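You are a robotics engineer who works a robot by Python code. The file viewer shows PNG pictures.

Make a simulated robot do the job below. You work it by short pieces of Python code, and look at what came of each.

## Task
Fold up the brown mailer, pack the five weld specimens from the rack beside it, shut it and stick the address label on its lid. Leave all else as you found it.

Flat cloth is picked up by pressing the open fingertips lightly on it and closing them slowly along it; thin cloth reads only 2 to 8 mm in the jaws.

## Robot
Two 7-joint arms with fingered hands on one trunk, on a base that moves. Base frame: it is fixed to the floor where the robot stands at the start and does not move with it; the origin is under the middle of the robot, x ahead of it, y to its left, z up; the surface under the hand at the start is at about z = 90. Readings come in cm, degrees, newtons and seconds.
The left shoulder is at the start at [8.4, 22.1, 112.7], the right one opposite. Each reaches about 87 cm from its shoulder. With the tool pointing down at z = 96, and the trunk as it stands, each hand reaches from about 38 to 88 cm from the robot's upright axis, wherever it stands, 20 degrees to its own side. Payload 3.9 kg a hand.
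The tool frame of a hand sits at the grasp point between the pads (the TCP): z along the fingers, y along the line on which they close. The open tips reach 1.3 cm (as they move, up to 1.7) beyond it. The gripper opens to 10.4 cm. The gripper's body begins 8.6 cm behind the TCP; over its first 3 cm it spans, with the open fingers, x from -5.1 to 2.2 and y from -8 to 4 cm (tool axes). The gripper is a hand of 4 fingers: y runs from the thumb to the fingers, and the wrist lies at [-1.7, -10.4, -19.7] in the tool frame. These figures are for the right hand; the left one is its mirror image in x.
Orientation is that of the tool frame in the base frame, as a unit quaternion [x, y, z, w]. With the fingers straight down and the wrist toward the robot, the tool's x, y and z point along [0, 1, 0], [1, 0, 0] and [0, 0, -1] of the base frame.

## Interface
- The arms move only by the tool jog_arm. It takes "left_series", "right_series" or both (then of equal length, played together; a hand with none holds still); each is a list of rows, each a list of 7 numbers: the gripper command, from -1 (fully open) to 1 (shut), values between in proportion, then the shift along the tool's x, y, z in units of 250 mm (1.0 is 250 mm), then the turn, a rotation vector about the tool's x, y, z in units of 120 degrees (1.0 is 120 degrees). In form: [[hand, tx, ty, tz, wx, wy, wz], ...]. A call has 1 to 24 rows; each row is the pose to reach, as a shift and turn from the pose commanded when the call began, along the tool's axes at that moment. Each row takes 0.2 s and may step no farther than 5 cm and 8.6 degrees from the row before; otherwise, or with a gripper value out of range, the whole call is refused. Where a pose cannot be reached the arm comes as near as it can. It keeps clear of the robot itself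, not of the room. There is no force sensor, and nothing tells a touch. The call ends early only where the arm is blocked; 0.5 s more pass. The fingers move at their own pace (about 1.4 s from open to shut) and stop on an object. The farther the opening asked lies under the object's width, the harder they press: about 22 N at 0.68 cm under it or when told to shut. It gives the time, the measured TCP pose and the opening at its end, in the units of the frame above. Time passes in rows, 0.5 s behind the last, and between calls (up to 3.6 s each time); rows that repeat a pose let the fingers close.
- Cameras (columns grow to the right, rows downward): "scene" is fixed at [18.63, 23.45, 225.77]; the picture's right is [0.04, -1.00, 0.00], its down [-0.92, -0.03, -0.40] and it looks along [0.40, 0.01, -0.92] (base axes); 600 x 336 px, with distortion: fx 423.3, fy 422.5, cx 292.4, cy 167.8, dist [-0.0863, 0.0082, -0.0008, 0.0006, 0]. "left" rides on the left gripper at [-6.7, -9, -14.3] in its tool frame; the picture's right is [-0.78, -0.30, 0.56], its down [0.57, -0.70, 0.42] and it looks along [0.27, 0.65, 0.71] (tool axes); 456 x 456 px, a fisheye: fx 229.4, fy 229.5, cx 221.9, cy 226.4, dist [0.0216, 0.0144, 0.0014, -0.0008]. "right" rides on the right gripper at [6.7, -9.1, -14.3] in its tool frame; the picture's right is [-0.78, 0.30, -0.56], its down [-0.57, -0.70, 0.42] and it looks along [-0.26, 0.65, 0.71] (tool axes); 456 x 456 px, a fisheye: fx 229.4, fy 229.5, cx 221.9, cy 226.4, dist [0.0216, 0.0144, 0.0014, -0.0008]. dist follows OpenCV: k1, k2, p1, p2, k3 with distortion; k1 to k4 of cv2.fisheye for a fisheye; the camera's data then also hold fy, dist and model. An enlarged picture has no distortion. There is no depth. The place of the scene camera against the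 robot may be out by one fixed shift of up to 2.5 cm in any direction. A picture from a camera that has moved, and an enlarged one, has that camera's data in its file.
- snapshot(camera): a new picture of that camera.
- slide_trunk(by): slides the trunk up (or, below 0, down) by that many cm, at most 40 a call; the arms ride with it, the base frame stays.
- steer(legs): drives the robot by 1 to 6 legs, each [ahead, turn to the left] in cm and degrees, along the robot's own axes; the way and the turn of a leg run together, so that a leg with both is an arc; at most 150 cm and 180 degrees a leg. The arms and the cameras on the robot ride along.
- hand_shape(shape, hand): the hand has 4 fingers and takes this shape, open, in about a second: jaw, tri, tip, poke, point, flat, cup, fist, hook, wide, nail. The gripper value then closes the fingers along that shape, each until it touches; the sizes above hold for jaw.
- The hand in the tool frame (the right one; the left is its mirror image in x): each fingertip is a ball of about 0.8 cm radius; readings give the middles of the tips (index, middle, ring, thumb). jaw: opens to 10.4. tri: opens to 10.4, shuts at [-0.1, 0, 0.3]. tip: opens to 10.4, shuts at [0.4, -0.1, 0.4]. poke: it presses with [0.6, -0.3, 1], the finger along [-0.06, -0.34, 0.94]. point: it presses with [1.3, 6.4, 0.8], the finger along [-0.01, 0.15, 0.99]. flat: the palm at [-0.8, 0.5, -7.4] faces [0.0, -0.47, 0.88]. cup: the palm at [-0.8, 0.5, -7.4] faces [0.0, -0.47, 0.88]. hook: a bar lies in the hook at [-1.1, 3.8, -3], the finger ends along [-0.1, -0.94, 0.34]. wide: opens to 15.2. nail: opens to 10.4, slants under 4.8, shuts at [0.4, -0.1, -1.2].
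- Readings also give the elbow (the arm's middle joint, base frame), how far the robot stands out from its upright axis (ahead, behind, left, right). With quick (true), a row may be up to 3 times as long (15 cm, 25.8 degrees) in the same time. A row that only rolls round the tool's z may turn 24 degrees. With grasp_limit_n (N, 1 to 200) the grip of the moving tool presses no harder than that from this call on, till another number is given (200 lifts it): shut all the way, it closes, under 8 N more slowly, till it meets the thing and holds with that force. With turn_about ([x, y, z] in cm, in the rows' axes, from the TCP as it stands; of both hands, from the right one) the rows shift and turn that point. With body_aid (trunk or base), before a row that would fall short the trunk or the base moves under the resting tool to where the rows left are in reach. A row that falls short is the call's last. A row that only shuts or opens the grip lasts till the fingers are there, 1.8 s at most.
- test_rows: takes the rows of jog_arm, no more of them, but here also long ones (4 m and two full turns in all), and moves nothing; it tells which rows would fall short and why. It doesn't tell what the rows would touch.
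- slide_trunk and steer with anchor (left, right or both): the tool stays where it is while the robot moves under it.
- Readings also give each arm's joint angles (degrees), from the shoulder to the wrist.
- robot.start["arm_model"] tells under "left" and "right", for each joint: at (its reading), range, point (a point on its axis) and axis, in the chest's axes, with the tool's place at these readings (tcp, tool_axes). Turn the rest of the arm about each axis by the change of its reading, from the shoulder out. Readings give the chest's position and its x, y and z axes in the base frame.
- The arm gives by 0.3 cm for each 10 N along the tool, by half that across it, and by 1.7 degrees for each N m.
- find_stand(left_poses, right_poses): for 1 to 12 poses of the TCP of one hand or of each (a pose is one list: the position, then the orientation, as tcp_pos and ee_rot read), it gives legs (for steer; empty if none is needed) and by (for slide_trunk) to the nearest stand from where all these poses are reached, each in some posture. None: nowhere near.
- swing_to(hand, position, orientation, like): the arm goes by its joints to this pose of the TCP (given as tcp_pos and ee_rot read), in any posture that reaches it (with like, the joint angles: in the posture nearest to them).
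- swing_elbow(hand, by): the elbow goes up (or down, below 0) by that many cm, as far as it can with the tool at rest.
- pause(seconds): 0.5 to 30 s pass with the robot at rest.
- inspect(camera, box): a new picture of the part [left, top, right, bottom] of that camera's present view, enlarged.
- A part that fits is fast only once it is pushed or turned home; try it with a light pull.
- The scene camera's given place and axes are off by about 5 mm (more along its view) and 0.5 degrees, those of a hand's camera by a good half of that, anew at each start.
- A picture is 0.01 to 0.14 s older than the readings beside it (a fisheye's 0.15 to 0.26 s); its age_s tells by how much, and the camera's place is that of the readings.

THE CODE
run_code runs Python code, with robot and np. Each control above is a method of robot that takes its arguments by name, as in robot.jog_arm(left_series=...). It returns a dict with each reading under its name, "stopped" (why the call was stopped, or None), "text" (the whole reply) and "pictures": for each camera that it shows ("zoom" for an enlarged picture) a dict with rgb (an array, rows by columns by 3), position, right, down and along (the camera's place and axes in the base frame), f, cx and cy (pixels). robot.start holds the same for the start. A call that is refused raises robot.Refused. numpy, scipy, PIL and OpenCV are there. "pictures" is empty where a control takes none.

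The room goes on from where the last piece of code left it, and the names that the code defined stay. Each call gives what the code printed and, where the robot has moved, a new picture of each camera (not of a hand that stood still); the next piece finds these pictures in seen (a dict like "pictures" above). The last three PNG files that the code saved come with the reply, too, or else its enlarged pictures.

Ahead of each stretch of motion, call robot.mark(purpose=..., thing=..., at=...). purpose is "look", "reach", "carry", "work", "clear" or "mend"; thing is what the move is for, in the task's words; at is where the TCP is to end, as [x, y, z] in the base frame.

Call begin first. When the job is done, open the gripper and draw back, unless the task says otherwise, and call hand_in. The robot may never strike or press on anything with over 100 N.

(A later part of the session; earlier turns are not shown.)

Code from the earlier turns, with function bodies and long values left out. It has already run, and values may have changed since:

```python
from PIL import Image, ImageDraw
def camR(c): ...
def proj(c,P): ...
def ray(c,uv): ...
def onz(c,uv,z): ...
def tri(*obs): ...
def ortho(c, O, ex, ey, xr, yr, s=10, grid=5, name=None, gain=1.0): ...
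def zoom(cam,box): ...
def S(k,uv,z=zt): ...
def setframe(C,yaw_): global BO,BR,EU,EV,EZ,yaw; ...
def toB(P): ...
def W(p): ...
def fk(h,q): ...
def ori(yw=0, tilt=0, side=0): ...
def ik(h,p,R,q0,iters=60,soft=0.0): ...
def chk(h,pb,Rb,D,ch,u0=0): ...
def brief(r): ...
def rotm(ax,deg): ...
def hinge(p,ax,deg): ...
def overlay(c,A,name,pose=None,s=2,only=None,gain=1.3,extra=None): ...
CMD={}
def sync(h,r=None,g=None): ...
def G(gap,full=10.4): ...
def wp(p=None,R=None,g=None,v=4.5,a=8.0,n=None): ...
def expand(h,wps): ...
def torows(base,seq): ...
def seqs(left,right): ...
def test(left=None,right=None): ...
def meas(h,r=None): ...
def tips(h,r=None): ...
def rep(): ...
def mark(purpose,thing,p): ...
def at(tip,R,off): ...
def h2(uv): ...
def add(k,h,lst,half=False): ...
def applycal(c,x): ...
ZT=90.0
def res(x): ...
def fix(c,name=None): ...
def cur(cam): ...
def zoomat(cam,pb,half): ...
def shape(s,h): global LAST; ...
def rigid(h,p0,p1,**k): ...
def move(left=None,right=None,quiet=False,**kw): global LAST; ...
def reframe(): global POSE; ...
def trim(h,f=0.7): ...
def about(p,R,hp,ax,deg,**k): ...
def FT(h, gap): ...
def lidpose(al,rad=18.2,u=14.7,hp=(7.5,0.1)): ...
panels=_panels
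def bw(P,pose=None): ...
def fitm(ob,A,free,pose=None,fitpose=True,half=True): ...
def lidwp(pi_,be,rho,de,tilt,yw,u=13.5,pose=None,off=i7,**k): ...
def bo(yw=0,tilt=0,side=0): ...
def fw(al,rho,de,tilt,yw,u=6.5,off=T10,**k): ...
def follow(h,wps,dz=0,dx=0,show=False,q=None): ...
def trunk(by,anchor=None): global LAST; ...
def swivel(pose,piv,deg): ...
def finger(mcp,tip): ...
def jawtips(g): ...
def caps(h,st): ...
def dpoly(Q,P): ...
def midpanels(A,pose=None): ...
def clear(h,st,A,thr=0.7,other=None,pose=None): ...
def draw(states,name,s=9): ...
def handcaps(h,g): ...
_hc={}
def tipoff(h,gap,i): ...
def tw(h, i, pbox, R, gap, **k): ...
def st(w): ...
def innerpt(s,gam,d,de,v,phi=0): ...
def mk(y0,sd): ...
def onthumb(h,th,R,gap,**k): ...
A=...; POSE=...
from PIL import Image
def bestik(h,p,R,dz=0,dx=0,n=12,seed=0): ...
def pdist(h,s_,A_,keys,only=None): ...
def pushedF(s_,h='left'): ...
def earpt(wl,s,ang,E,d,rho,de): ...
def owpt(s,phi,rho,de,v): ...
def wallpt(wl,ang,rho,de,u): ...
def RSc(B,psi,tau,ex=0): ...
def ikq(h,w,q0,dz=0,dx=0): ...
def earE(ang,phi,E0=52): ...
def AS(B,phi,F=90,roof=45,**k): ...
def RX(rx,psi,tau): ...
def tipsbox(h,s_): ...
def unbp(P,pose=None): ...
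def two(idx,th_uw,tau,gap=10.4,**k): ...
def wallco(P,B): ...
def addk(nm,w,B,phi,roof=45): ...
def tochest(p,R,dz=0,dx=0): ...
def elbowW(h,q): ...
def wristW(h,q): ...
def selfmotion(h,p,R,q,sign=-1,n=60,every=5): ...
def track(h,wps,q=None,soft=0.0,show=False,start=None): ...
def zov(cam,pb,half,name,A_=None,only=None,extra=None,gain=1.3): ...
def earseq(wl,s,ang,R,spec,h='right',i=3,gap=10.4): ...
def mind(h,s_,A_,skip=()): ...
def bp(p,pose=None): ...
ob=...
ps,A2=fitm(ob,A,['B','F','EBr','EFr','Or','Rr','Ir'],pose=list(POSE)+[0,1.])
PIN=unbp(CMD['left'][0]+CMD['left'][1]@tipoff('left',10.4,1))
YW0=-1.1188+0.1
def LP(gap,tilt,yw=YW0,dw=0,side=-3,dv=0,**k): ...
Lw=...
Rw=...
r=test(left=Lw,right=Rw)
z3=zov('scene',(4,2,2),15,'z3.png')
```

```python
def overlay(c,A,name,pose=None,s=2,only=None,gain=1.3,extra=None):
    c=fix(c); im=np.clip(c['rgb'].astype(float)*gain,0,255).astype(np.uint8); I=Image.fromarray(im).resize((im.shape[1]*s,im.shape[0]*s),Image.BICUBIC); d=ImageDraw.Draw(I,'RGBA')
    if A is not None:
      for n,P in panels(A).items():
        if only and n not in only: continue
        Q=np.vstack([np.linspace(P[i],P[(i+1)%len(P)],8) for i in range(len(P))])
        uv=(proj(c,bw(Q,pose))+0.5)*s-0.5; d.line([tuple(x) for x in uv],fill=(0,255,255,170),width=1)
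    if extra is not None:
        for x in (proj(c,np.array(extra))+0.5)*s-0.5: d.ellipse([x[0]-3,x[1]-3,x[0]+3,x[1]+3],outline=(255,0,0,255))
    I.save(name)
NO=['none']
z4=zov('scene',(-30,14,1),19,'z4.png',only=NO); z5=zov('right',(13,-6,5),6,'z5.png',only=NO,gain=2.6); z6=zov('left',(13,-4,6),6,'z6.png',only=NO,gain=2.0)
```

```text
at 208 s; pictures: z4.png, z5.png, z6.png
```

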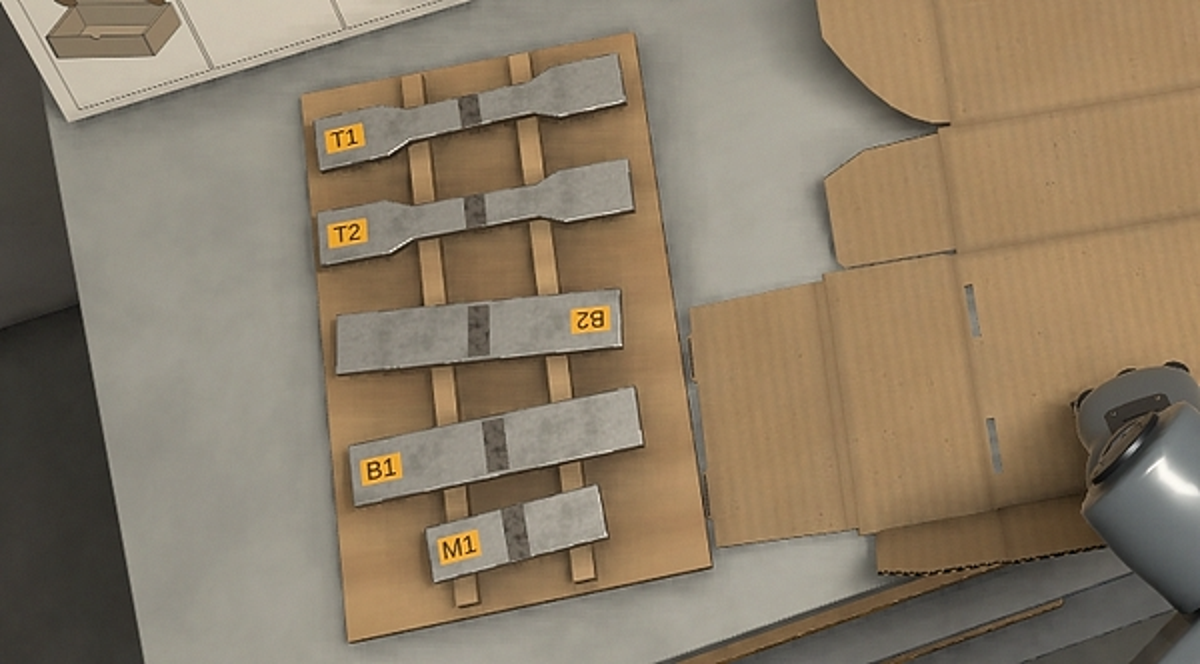

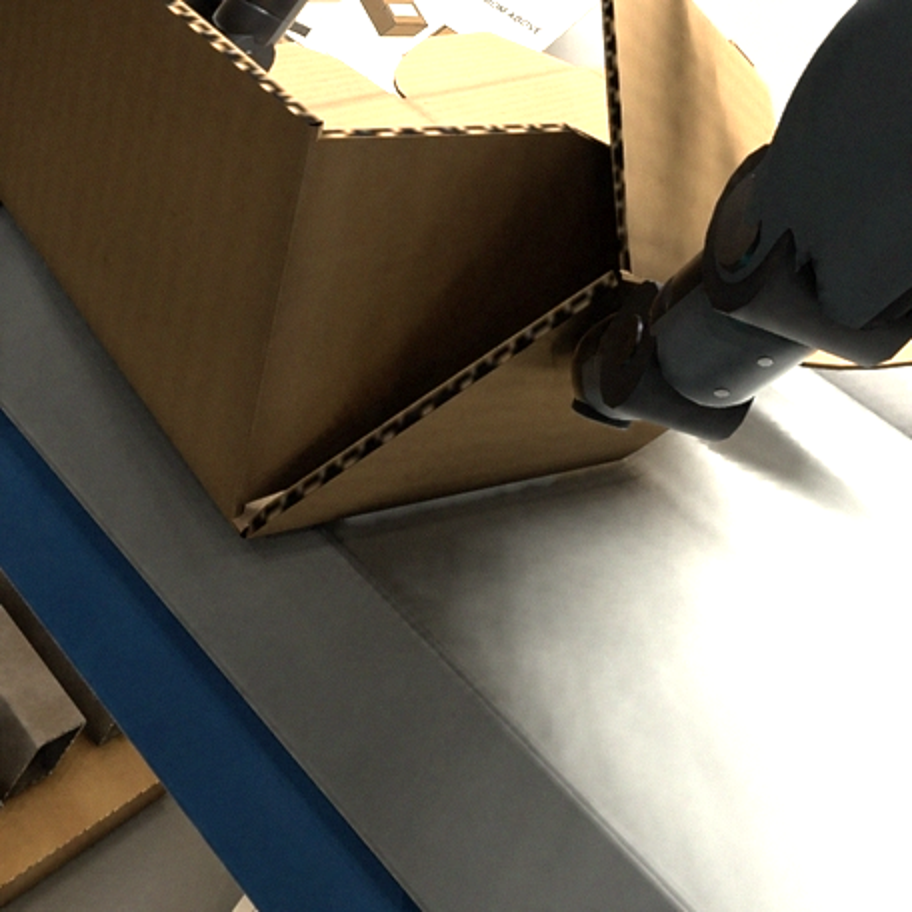

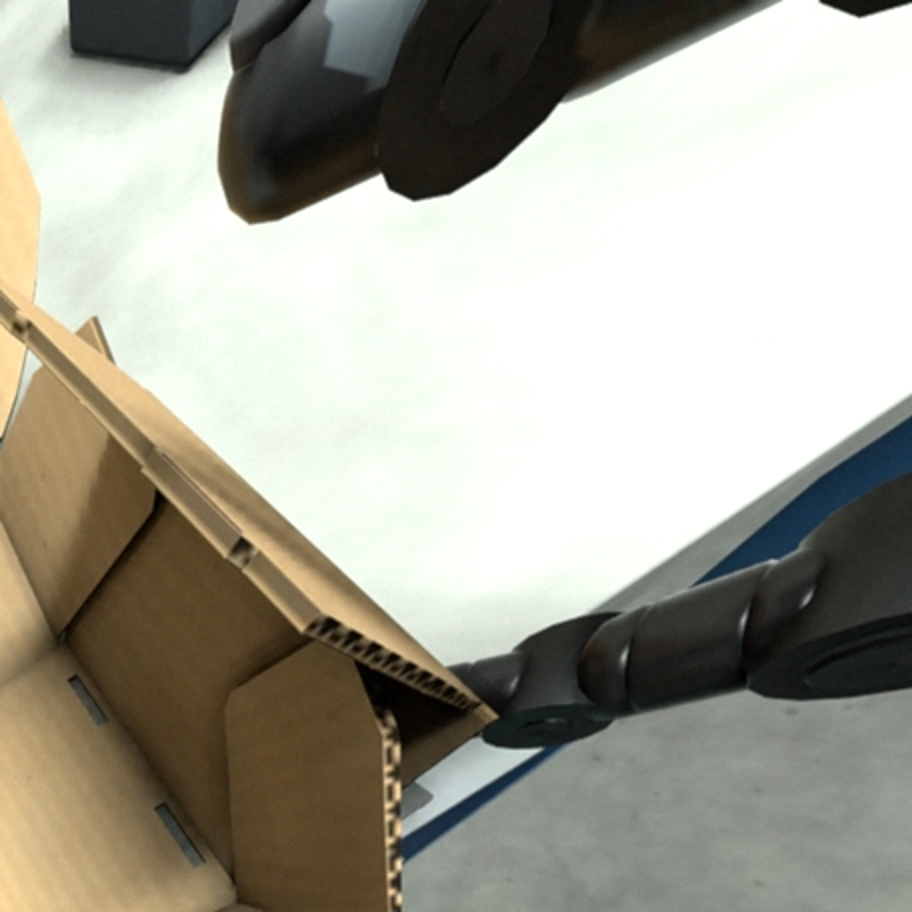

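```python
ob=[(z3,'slotr1',None,(728,225)),(z3,'slotr-1',None,(767,390)),(z3,'slotl1',None,(256,305)),(z3,'slotl-1',None,(283,472)),
    (z6,'slotr1',None,(88,699)),(z6,'slotr-1',None,(180,834)),(z5,'EFr',0,(240,508)),(z5,'F',2,(318,125)),(z3,'F',2,(833,523)),(z3,'EFl',2,(135,633)),
    (z6,'Ir',1,(306,630)),(z3,'Ir',2,(724,90)),(z3,'Ir',1,(785,401)),(z3,'Ir',3,(811,100)),(z5,'Or',1,(616,272)),(z6,'Or',1,(492,716)),(z3,'Or',1,(899,420)),
    (z6,'EFr',1,(226,695)),(z6,'EFr',3,(380,712)),(z5,'EFr',3,(568,127)),(z3,'EBr',2,(799,50)),(z3,'EBr',4,(700,4)),(z6,'EBr',2,(91,319)),(z6,'EBr',1,(157,495)),(z3,'EBl',2,(70,141))]
ps,A2=fitm(ob,dict(A,F=55,EFr=75),['B','F','EBr','EFr','Or','Rr','Ir'],pose=[-2.7,2,-8,0,0.5])
overlay(z6,A2,'z6.png',pose=ps,gain=2); overlay(z5,A2,'z5.png',pose=ps,gain=2.6); overlay(z3,A2,'z3.png',pose=ps)
print(np.round(unbp(tips('left'),ps),2),np.round(unbp(tips('right'),ps),2))
```

```text
pose [-2.53  3.29 -9.02 -0.33  0.  ] {'B': 29.5, 'F': 59.7, 'EBr': 66.3, 'EFr': 75.6, 'Or': 62.9, 'Rr': 56.1, 'Ir': 15.2} res [0.11 0.06 0.03 0.09 0.1  0.11 0.08 0.18 0.08 0.13 0.06 0.27 0.23 0.1  0.1  0.04 0.12 0.07 0.31 0.22 0.24 0.15 0.07 0.26 0.23]
[[ -0.9   -6.23   1.27]
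 [ -3.02  -5.99   1.11]
 [ -5.13  -6.42   1.45]
 [ -0.96 -13.47   4.02]] [[10.69 -3.08 15.4 ]
 [12.2  -1.23 15.48]
 [14.22  0.22 15.69]
 [15.3  -5.9   5.32]]
at 208 s; pictures: z6.png, z5.png, z3.png
```

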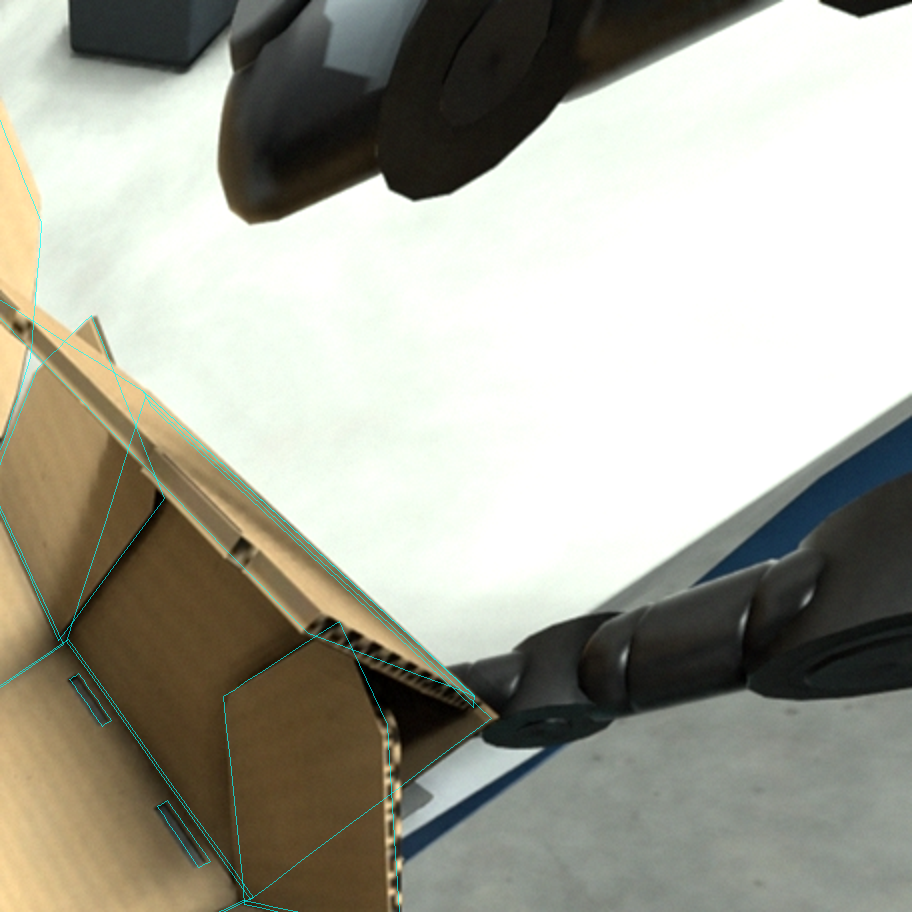

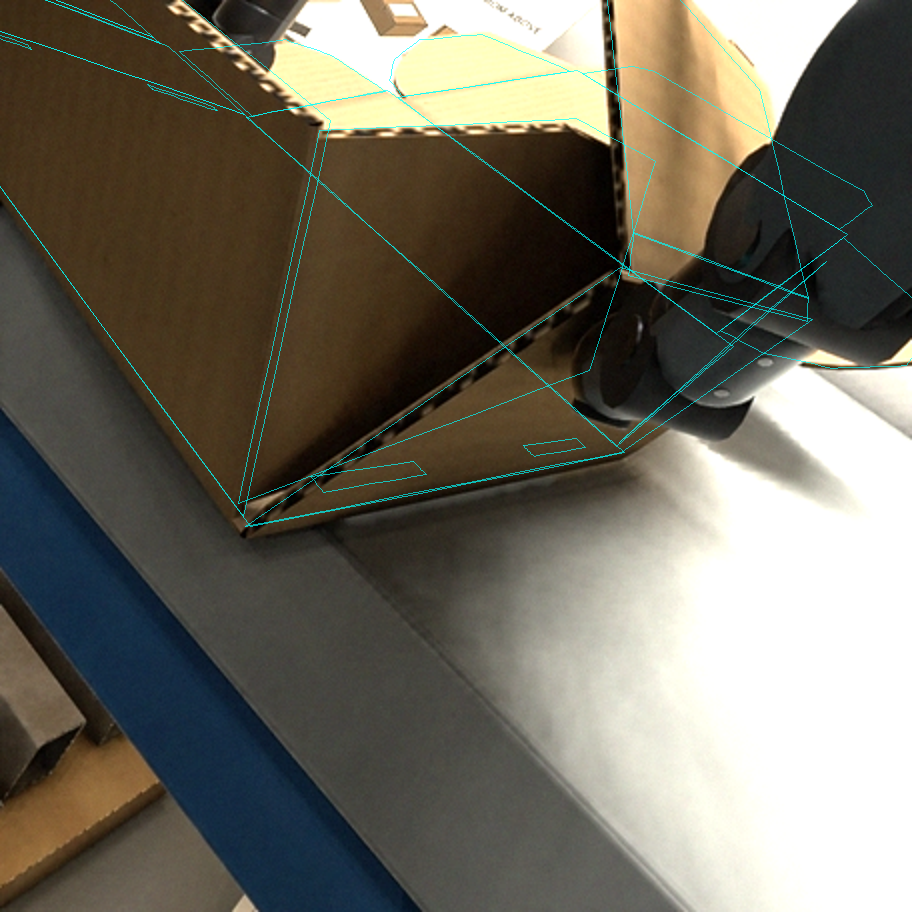

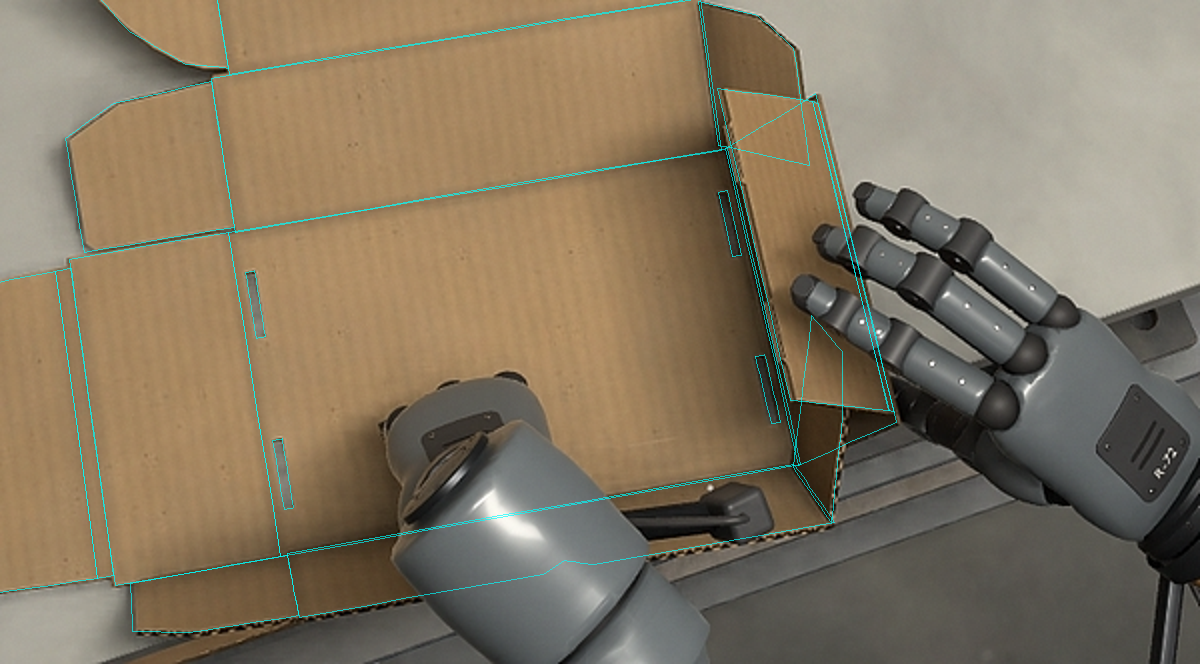

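```python
POSE[:]=ps[:3]; A.update(A2)
def drawcaps(c,h,s_,name,gain=1.6,only=None,A_=None):
    im=np.clip(c['rgb'].astype(float)*gain,0,255).astype(np.uint8); I=Image.fromarray(im).resize((im.shape[1]*2,im.shape[0]*2),Image.BICUBIC); d=ImageDraw.Draw(I,'RGBA')
    for n,a,b,r in caps(h,s_):
        if only and not n.startswith(only): continue
        for q in (a,b):
            P=W(q+[0,0,ZT]); x=(proj(c,P)+0.5)*2-0.5; rr=2*r*c['f']/np.linalg.norm(P-c['position']); d.ellipse([x[0]-rr,x[1]-rr,x[0]+rr,x[1]+rr],outline=(255,0,0,200))
    I.save(name)
z7=zoomat('right',bp((-1,-10,7)),8); p_,R_=meas('left'); drawcaps(z7,'left',[p_,R_,G(7.7)],'z7.png',2.2,'th')
z8=zoomat('left',bp((-1,-11,6)),5); drawcaps(z8,'left',[p_,R_,G(7.7)],'z8.png',1.8,'th')
```

```text
at 211 s; pictures: z7.png, z8.png
```

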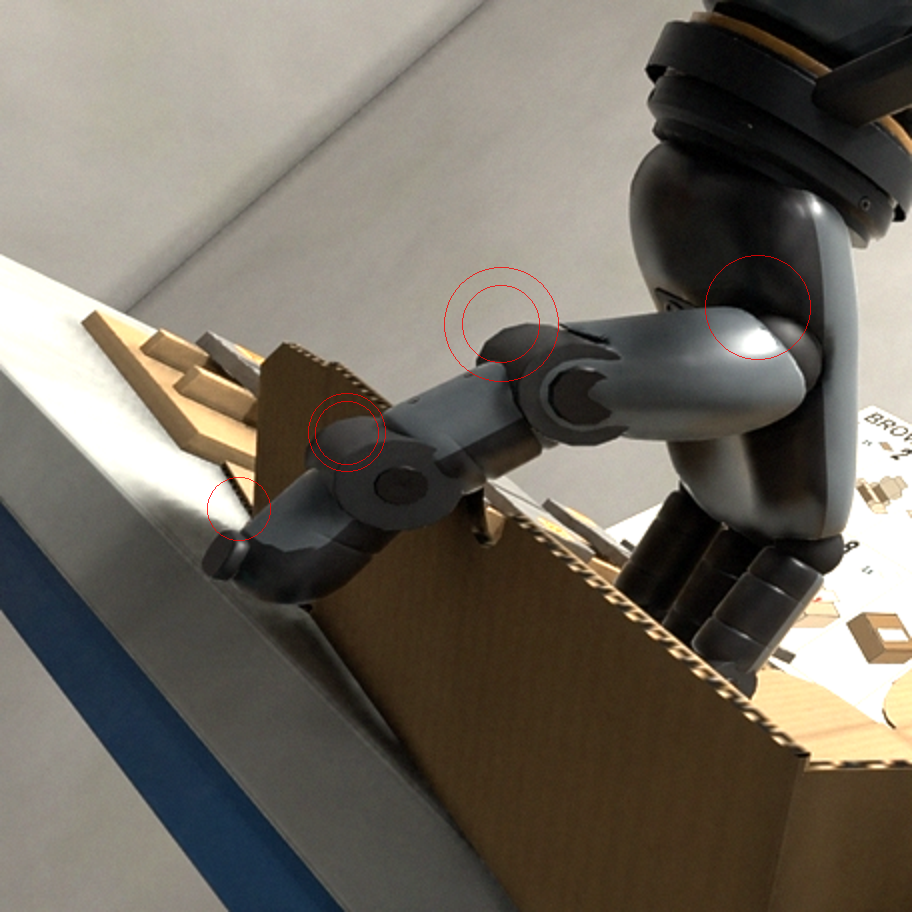

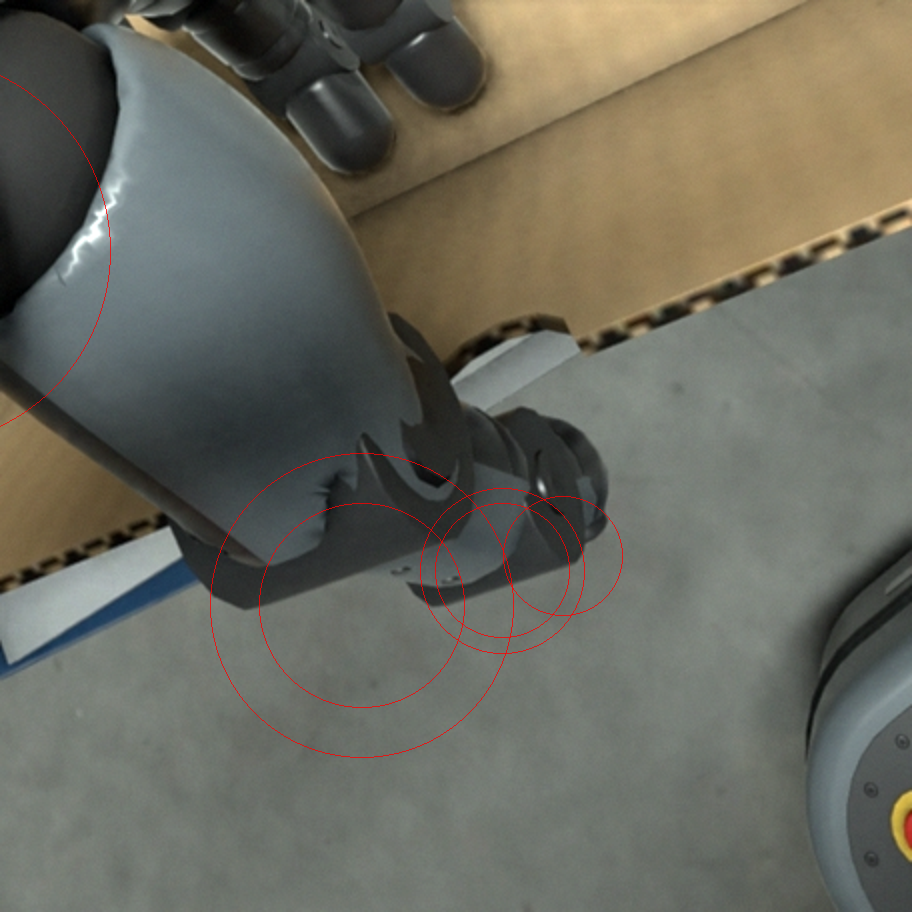

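```python
def toolpt(c,uv,h,x0):
    p_,R_=meas(h); d=R_.T@BR.T@ray(c,h2(uv)); o=R_.T@(toB(c['position'])-[0,0,ZT]-p_); t=(x0-o[0])/d[0]; return np.round(o+t*d,2)
for nm,uv,x0 in [('tip',(270,563),0),('IP',(372,470),0),('IPdisc',(398,484),-1.1),('MCP',(552,385),0),('MCPdisc',(578,398),-1.3),('base',(775,365),-0.3)]: print(nm,toolpt(z7,uv,'left',x0))
LAST=robot.pause(seconds=0.5); rep()
print(np.round(unbp(tips('left')),2))
```

```text
tip [ 0.   -3.52  0.53]
IP [ 0.   -4.17 -1.65]
IPdisc [-1.1  -4.3  -1.68]
MCP [ 0.   -4.01 -5.16]
MCPdisc [-1.3  -4.21 -5.08]
base [-0.3  -1.87 -9.84]
t 213.1
 left p[-5.44 -5.37  2.77] err[0.15 0.05 0.62] rot[1.09 0.27 0.19] gap 5.6 q[37, 16, -59, 103, 28, -93, 62]
    tool tips [[-1.01, 3.75, 0.36], [1.12, 3.65, 0.29], [3.35, 3.48, 0.04], [-0.02, -3.69, 0.33]]
    box tips [[-4.29, -2.02, 1.14], [-6.43, -2.05, 1.14], [-8.67, -2.08, 1.33], [-5.53, -8.94, 3.78]]
 right p[10.3  -2.95 10.53] err[-0.01  0.04 -0.02] rot[-0.17  0.18  0.2 ] gap 9.2 q[38, 91, -101, 131, 87, 70, -31]
    tool tips [[1.32, 5.71, 0.27], [-1.07, 5.9, 0.43], [-3.55, 5.91, -0.04], [0.15, -5.64, 0.08]]
    box tips [[7.59, -1.45, 15.51], [9.38, 0.15, 15.6], [11.63, 1.28, 15.81], [11.62, -5.04, 5.46]]
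[[ -0.9   -5.47   1.14]
 [ -2.99  -5.84   1.14]
 [ -5.18  -6.22   1.32]
 [ -1.03 -12.44   3.75]]
at 213 s; pictures: scene
```

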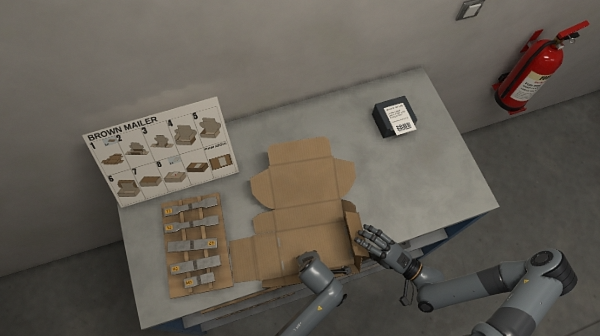

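```python
p_,R_=meas('right'); c0=p_+R_@np.array([0,-4,-4])
def gridov(c,h,name,x0=0,gain=1.8):
    p_,R_=meas(h)
    im=np.clip(c['rgb'].astype(float)*gain,0,255).astype(np.uint8); I=Image.fromarray(im).resize((im.shape[1]*2,im.shape[0]*2),Image.BICUBIC); d=ImageDraw.Draw(I,'RGBA')
    for y in range(-8,1,1):
        for z in range(-11,2,1):
            x=(proj(c,W(p_+R_@np.array([x0,y,z])+[0,0,ZT]))+0.5)*2-0.5; d.ellipse([x[0]-1.5,x[1]-1.5,x[0]+1.5,x[1]+1.5],fill=(255,0,0,255))
            if y%2==0 and z%2==0: d.text((x[0]+3,x[1]),f'{y},{z}',fill=(255,255,0,255))
    I.save(name)
z9=zoomat('left',c0,7); gridov(z9,'right','z9.png')
z10=zoomat('right',c0+R_@[0,-0.5,1],6); gridov(z10,'right','z10.png',gain=2.2)
```

```text
at 216 s; pictures: z9.png, z10.png
```

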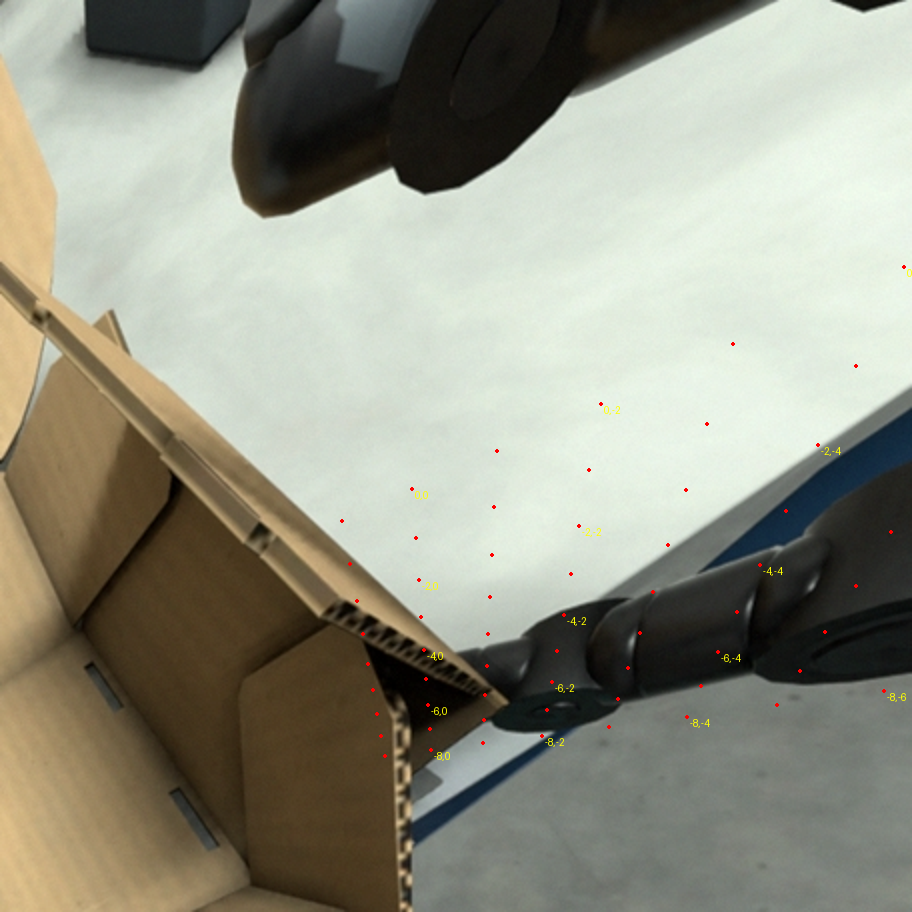

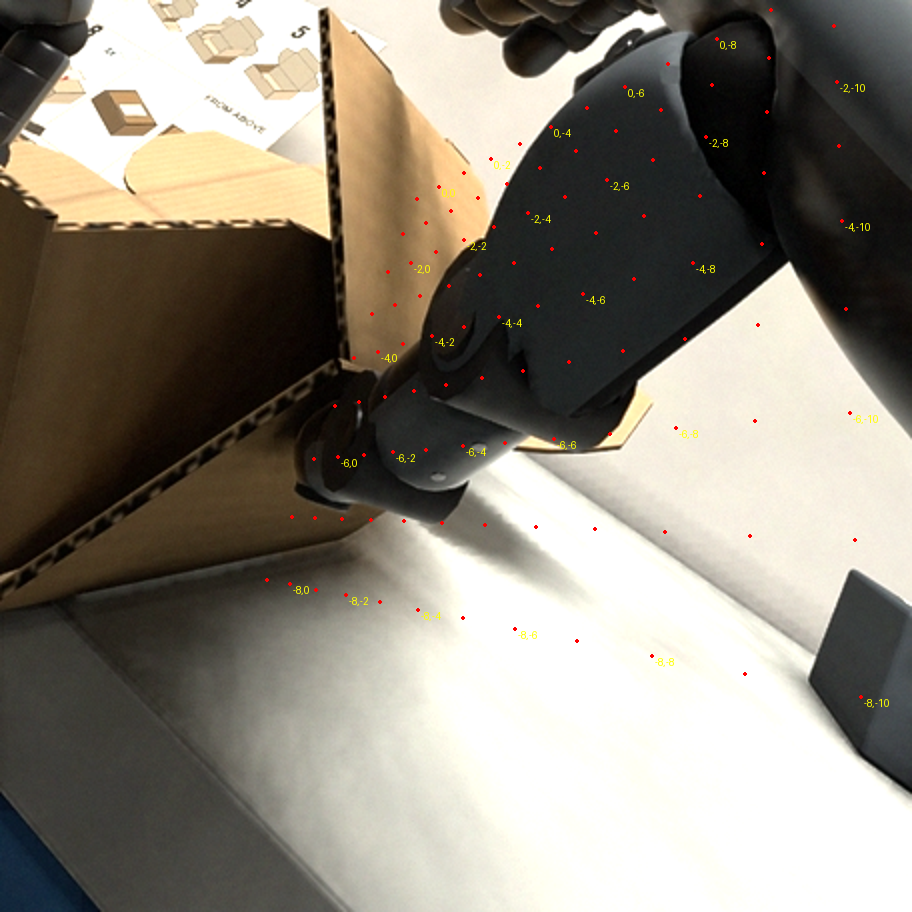

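```python
def handcaps(h,g):
    key=(h,round(g,2),2)
    if key not in _hc:
        T=jawtips(g); C=[]; gap=10.4*(1-g)/2
        for n,m,t in zip(['idx','mid','ring'],[(1.1,2.65,-7.5),(-1.1,3.0,-7.3),(-3.3,2.65,-7.5)],T):
            P=finger(m,t); C+=[(n+'P',P[0],P[1],1.0),(n+'M',P[1],P[2],0.92),(n+'T',P[2],P[3],0.82)]
            C.append(('palm',P[0],np.array([m[0]*0.8-0.2,-3,-10.8]),1.35))
        t=T[3]; k=(gap-5.6)/4.8; mcp=np.array([0.1,-4.1-0.85*k,-5.2]); ip=np.array([0.05,-4.2-1.7*k,-1.65-0.25*max(k,0)])
        C+=[('thT',ip,t,0.84),('thI',ip,ip+1e-3,1.0),('thM',mcp,ip,0.9),('thK',mcp,mcp+1e-3,1.2),('thP',np.array([0.3,-1.9,-9.6]),mcp+[0,0.3,-0.7],1.3),('flange',np.array([-1.7,-6.2,-14]),np.array([-1.7,-7,-15.2]),3.6),('wrist',np.array([-1.7,-9.6,-18.6]),np.array([-1.7,-10.4,-19.7]),5.0),('cam',np.array([6.9,-9.6,-14.9]),np.array([7.9,-12,-17.5]),1.8),('camarm',np.array([6.5,-9.6,-15]),np.array([2,-7.5,-14.5]),1.0)]
        s=np.array([1 if h=='right' else -1,1,1]); _hc[key]=[(n,a*s,b*s,r) for n,a,b,r in C]
    return _hc[key]
PIN=unbp(CMD['left'][0]+CMD['left'][1]@tipoff('left',5.6,1)); print(PIN)
YW1=-1.1188-POSE[2]
print(LP(5.6,-22,yw=YW1)['p']-CMD['left'][0], pushedF(st(LP(5.6,-21,yw=YW1,dw=0.75))))
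def edgetool(s_,F):
    u=tipsbox('left',s_)[3][0]; return np.round(s_[1].T@(bp(wallpt('F',F,7.35,0.1,u))-s_[0]),2)
for gap in (5.6,4.5,3.5,2.8):
    row=[]
    for tilt in (10,3,-4,-11,-18,-25,-32):
        s_=st(LP(gap,tilt+1,yw=-4,dw=0.75)); F=pushedF(s_); row.append((tilt,F,float(edgetool(s_,F or 50)[2])))
    print(gap,row)
```

```text
[-3.06 -6.02  0.35]
[ 0.  0. -0.] 61.5
5.6 [(10, None, -5.22), (3, None, -4.55), (-4, np.float64(46.0), -3.42), (-11, np.float64(51.5), -3.13), (-18, np.float64(56.5), -2.79), (-25, np.float64(61.0), -2.43), (-32, np.float64(65.0), -2.02)]
4.5 [(10, np.float64(47.0), -5.02), (3, np.float64(50.5), -4.58), (-4, np.float64(55.0), -4.22), (-11, np.float64(60.5), -3.94), (-18, np.float64(66.0), -3.68), (-25, np.float64(71.0), -3.4), (-32, np.float64(76.0), -3.13)]
3.5 [(10, np.float64(55.0), -5.51), (3, np.float64(60.0), -5.22), (-4, np.float64(63.5), -4.84), (-11, np.float64(68.0), -4.52), (-18, np.float64(73.0), -4.24), (-25, np.float64(78.0), -3.98), (-32, np.float64(83.5), -3.78)]
2.8 [(10, np.float64(59.5), -5.73), (3, np.float64(65.0), -5.49), (-4, np.float64(70.0), -5.22), (-11, np.float64(73.5), -4.88), (-18, np.float64(78.0), -4.59), (-25, np.float64(82.5), -4.31), (-32, np.float64(88.0), -4.12)]
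at 216 s; pictures: none, as the robot has not moved
```

```python
sch=[(5.6,-15,5),(5.4,-8,2),(4.7,-0.5,-1),(4.0,7,-3),(3.8,7,-3),(3.6,1,-3),(3.35,-5,-3),(3.1,-11,-3),(2.85,-17,-3),(2.6,-23,-3),(2.35,-28,-3)]
Lw=[LP(g,t,yw=y,a=8.4) for g,t,y in sch]
for (g,t,y) in sch:
    s_=st(LP(g,t+1,yw=y,dw=0.75)); F=pushedF(s_); print(g,t,F,edgetool(s_,F or 50),clear('left',s_,dict(A,F=max(F or 52,52)),0.35,other=CMD['right']))
r=test(left=Lw)
```

```text
5.6 -15 56.0 [-0.26 -3.22 -3.05] thM/F:0.0 midT/base:0.1 idxT/base:0.2 midT/table:0.3
5.4 -8 52.0 [-0.22 -3.15 -3.51] thM/F:0.0 midT/base:0.1 idxT/base:0.2 midT/table:0.3
4.7 -0.5 51.0 [-0.23 -2.97 -4.26] midT/base:0.1 thK/F:0.1 thM/F:0.2 idxT/base:0.2 midT/table:0.3 thP/F:0.3
4.0 7 53.5 [-0.3  -2.35 -5.17] thP/F:0.0 midT/base:0.1 idxT/base:0.2 thK/F:0.2 midT/table:0.3
3.8 7 55.0 [-0.31 -2.28 -5.26] thP/F:0.0 midT/base:0.1 idxT/base:0.2 midT/table:0.3 thK/F:0.3
3.6 1 60.5 [-0.28 -2.33 -5.08] thP/F:0.0 midT/base:0.1 thK/F:0.2 idxT/base:0.2 midT/table:0.3
3.35 -5 65.5 [-0.25 -2.46 -4.88] thP/F:0.0 thK/F:0.0 midT/base:0.1 idxT/base:0.2 midT/table:0.3 thM/F:0.3
3.1 -11 71.5 [-0.22 -2.46 -4.75] thK/F:0.0 thP/F:0.1 midT/base:0.1 idxT/base:0.2 thM/F:0.2 midT/table:0.3
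2.85 -17 77.0 [-0.19 -2.5  -4.6 ] thK/F:0.0 midT/base:0.1 thM/F:0.1 thP/F:0.1 idxT/base:0.2 midT/table:0.3
2.6 -23 82.5 [-0.17 -2.53 -4.47] thK/F:0.0 thM/F:0.1 midT/base:0.1 thP/F:0.2 idxT/base:0.2 midT/table:0.3
2.35 -28 88.0 [-0.14 -2.46 -4.43] thK/F:0.0 thM/F:0.1 midT/base:0.1 idxT/base:0.2 thP/F:0.2 midT/table:0.3
11 rows: every row is in reach
left fingertips at the last pose, as now bent (base frame): [[43.6, 14.9, 89.9], [43.4, 17.0, 89.7], [43.1, 19.2, 90.0], [37.3, 15.1, 93.3]]
at 218 s; pictures: scene
```

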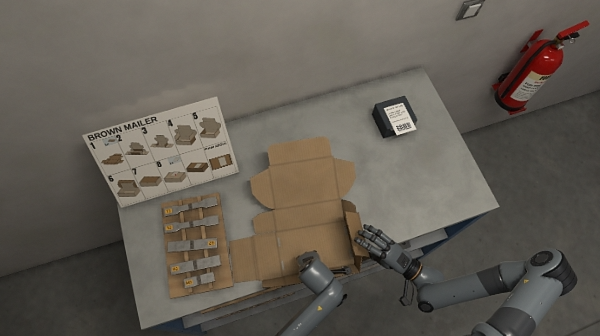

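```python
sch=[(5.6,-15,5),(5.6,-8,2),(4.8,-0.5,-1),(4.0,7,-3),(3.6,7,-3),(3.6,1,-3),(3.6,-5,-3),(3.2,-11,-3),(3.2,-14,-3)]
Lw=[LP(g,t,yw=y,a=8.4) for g,t,y in sch]
mark('mend','brown mailer (front wall: take it again and raise it)',Lw[-1]['p'])
move(left=Lw)
A.update(F=73,EFr=earE(73,63))
print(np.round(unbp(tips('left')),2))
z1=zov('left',(11,-2,5),9,'z1.png',gain=1.7); z2=zov('right',(8,-7,5),10,'z2.png',gain=2.2); z3=zov('scene',(2,0,2),15,'z3.png')
```

```text
t 220.3
 left p[-5.89 -4.56  1.99] err[0.09 0.06 0.59] rot[ 1.06 -0.34  0.39] gap 3.03 q[38, 22, -64, 106, 25, -82, 57]
    tool tips [[-0.98, 2.26, 0.42], [1.09, 2.31, 0.26], [3.14, 1.94, -0.02], [-0.05, -1.96, 0.3]]
    box tips [[-4.45, -2.7, 1.13], [-6.47, -2.2, 1.16], [-8.55, -2.07, 1.41], [-6.25, -6.5, 2.14]]
 right p[10.25 -2.99 10.54] err[-0.06  0.01 -0.01] rot[-0.19  0.07  0.28] gap 9.2 q[38, 91, -101, 131, 87, 70, -31]
    tool tips [[1.32, 5.71, 0.27], [-1.07, 5.9, 0.43], [-3.55, 5.91, -0.04], [0.15, -5.64, 0.08]]
    box tips [[7.53, -1.49, 15.52], [9.32, 0.11, 15.61], [11.57, 1.25, 15.82], [11.59, -5.07, 5.47]]
[[ -0.95  -6.17   1.12]
 [ -3.    -5.99   1.15]
 [ -5.06  -6.19   1.4 ]
 [ -2.12 -10.17   2.12]]
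at 222 s; pictures: scene, left, z1.png, z2.png, z3.png
```

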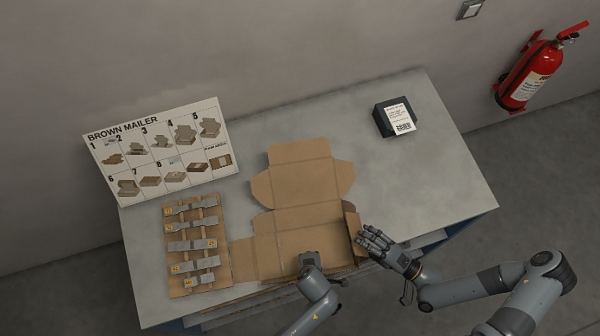

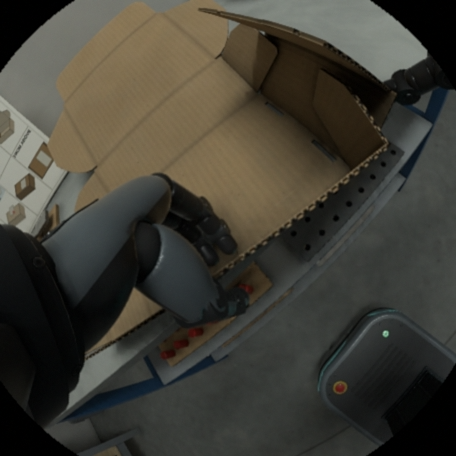

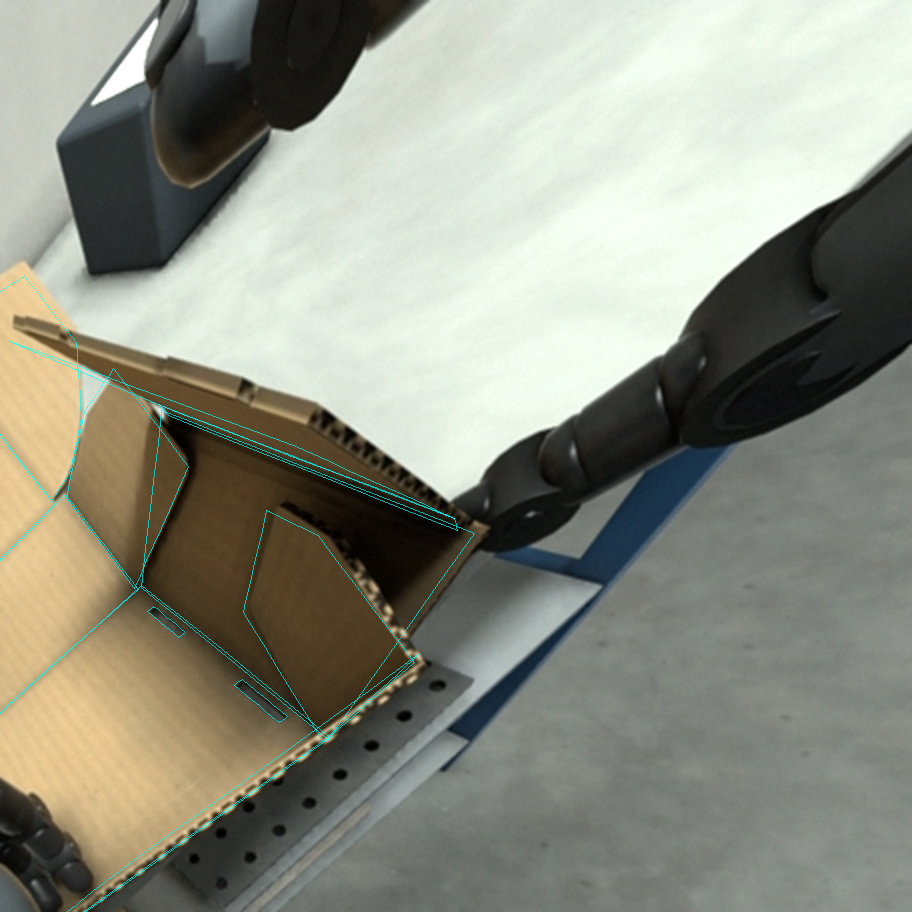

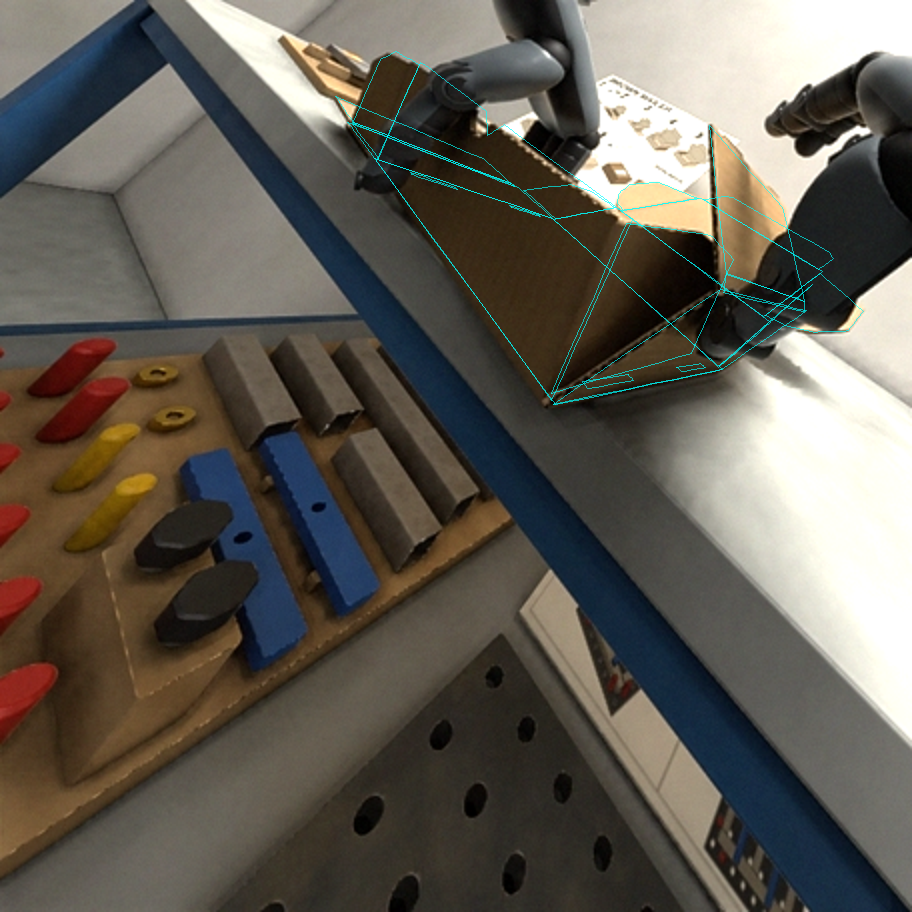

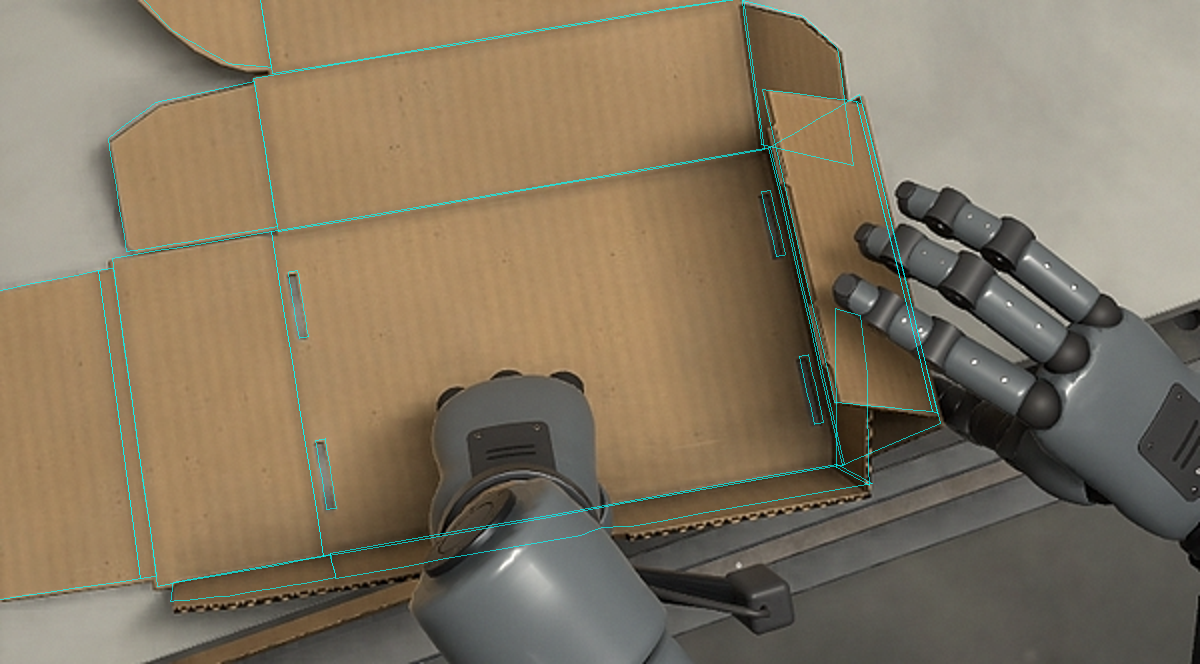

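```python
sch=[(3.2,-17,-3),(2.8,-20,-3),(2.4,-24,-3),(2.05,-27.5,-3)]
Lw=[LP(g,t,yw=y,a=8.4) for g,t,y in sch]
mark('work','brown mailer (front wall upright)',Lw[-1]['p'])
move(left=Lw)
A.update(F=89,EFr=88)
print(np.round(unbp(tips('left')),2))
z1=zov('left',(11,-2,5),9,'z1.png',gain=1.7); z2=zov('right',(8,-7,5),10,'z2.png',gain=2.2); z3=zov('scene',(2,0,2),15,'z3.png')
```

```text
t 223.3
 left p[-5.72 -3.8   1.89] err[0.1  0.04 0.27] rot[ 0.46 -0.2   0.35] gap 1.93 q[44, 16, -60, 94, 41, -90, 51]
    tool tips [[-0.75, 1.24, 0.15], [1.0, 1.46, 0.21], [3.09, 1.58, -0.03], [-0.09, -0.49, -0.13]]
    box tips [[-4.74, -2.94, 1.23], [-6.41, -2.42, 0.99], [-8.42, -1.79, 1.03], [-5.73, -4.18, 2.23]]
 right p[10.27 -2.95 10.55] err[-0.04  0.05  0.  ] rot[-0.06  0.17  0.12] gap 9.18 q[38, 90, -101, 131, 87, 70, -31]
    tool tips [[1.32, 5.71, 0.27], [-1.07, 5.9, 0.43], [-3.55, 5.91, -0.04], [-0.03, -5.72, 0.13]]
    box tips [[7.56, -1.46, 15.54], [9.36, 0.14, 15.63], [11.6, 1.27, 15.84], [11.73, -4.92, 5.38]]
[[-1.2  -6.45  1.22]
 [-2.91 -6.2   0.98]
 [-4.98 -5.89  1.02]
 [-1.97 -7.82  2.21]]
at 225 s; pictures: scene, left, z1.png, z2.png, z3.png
```

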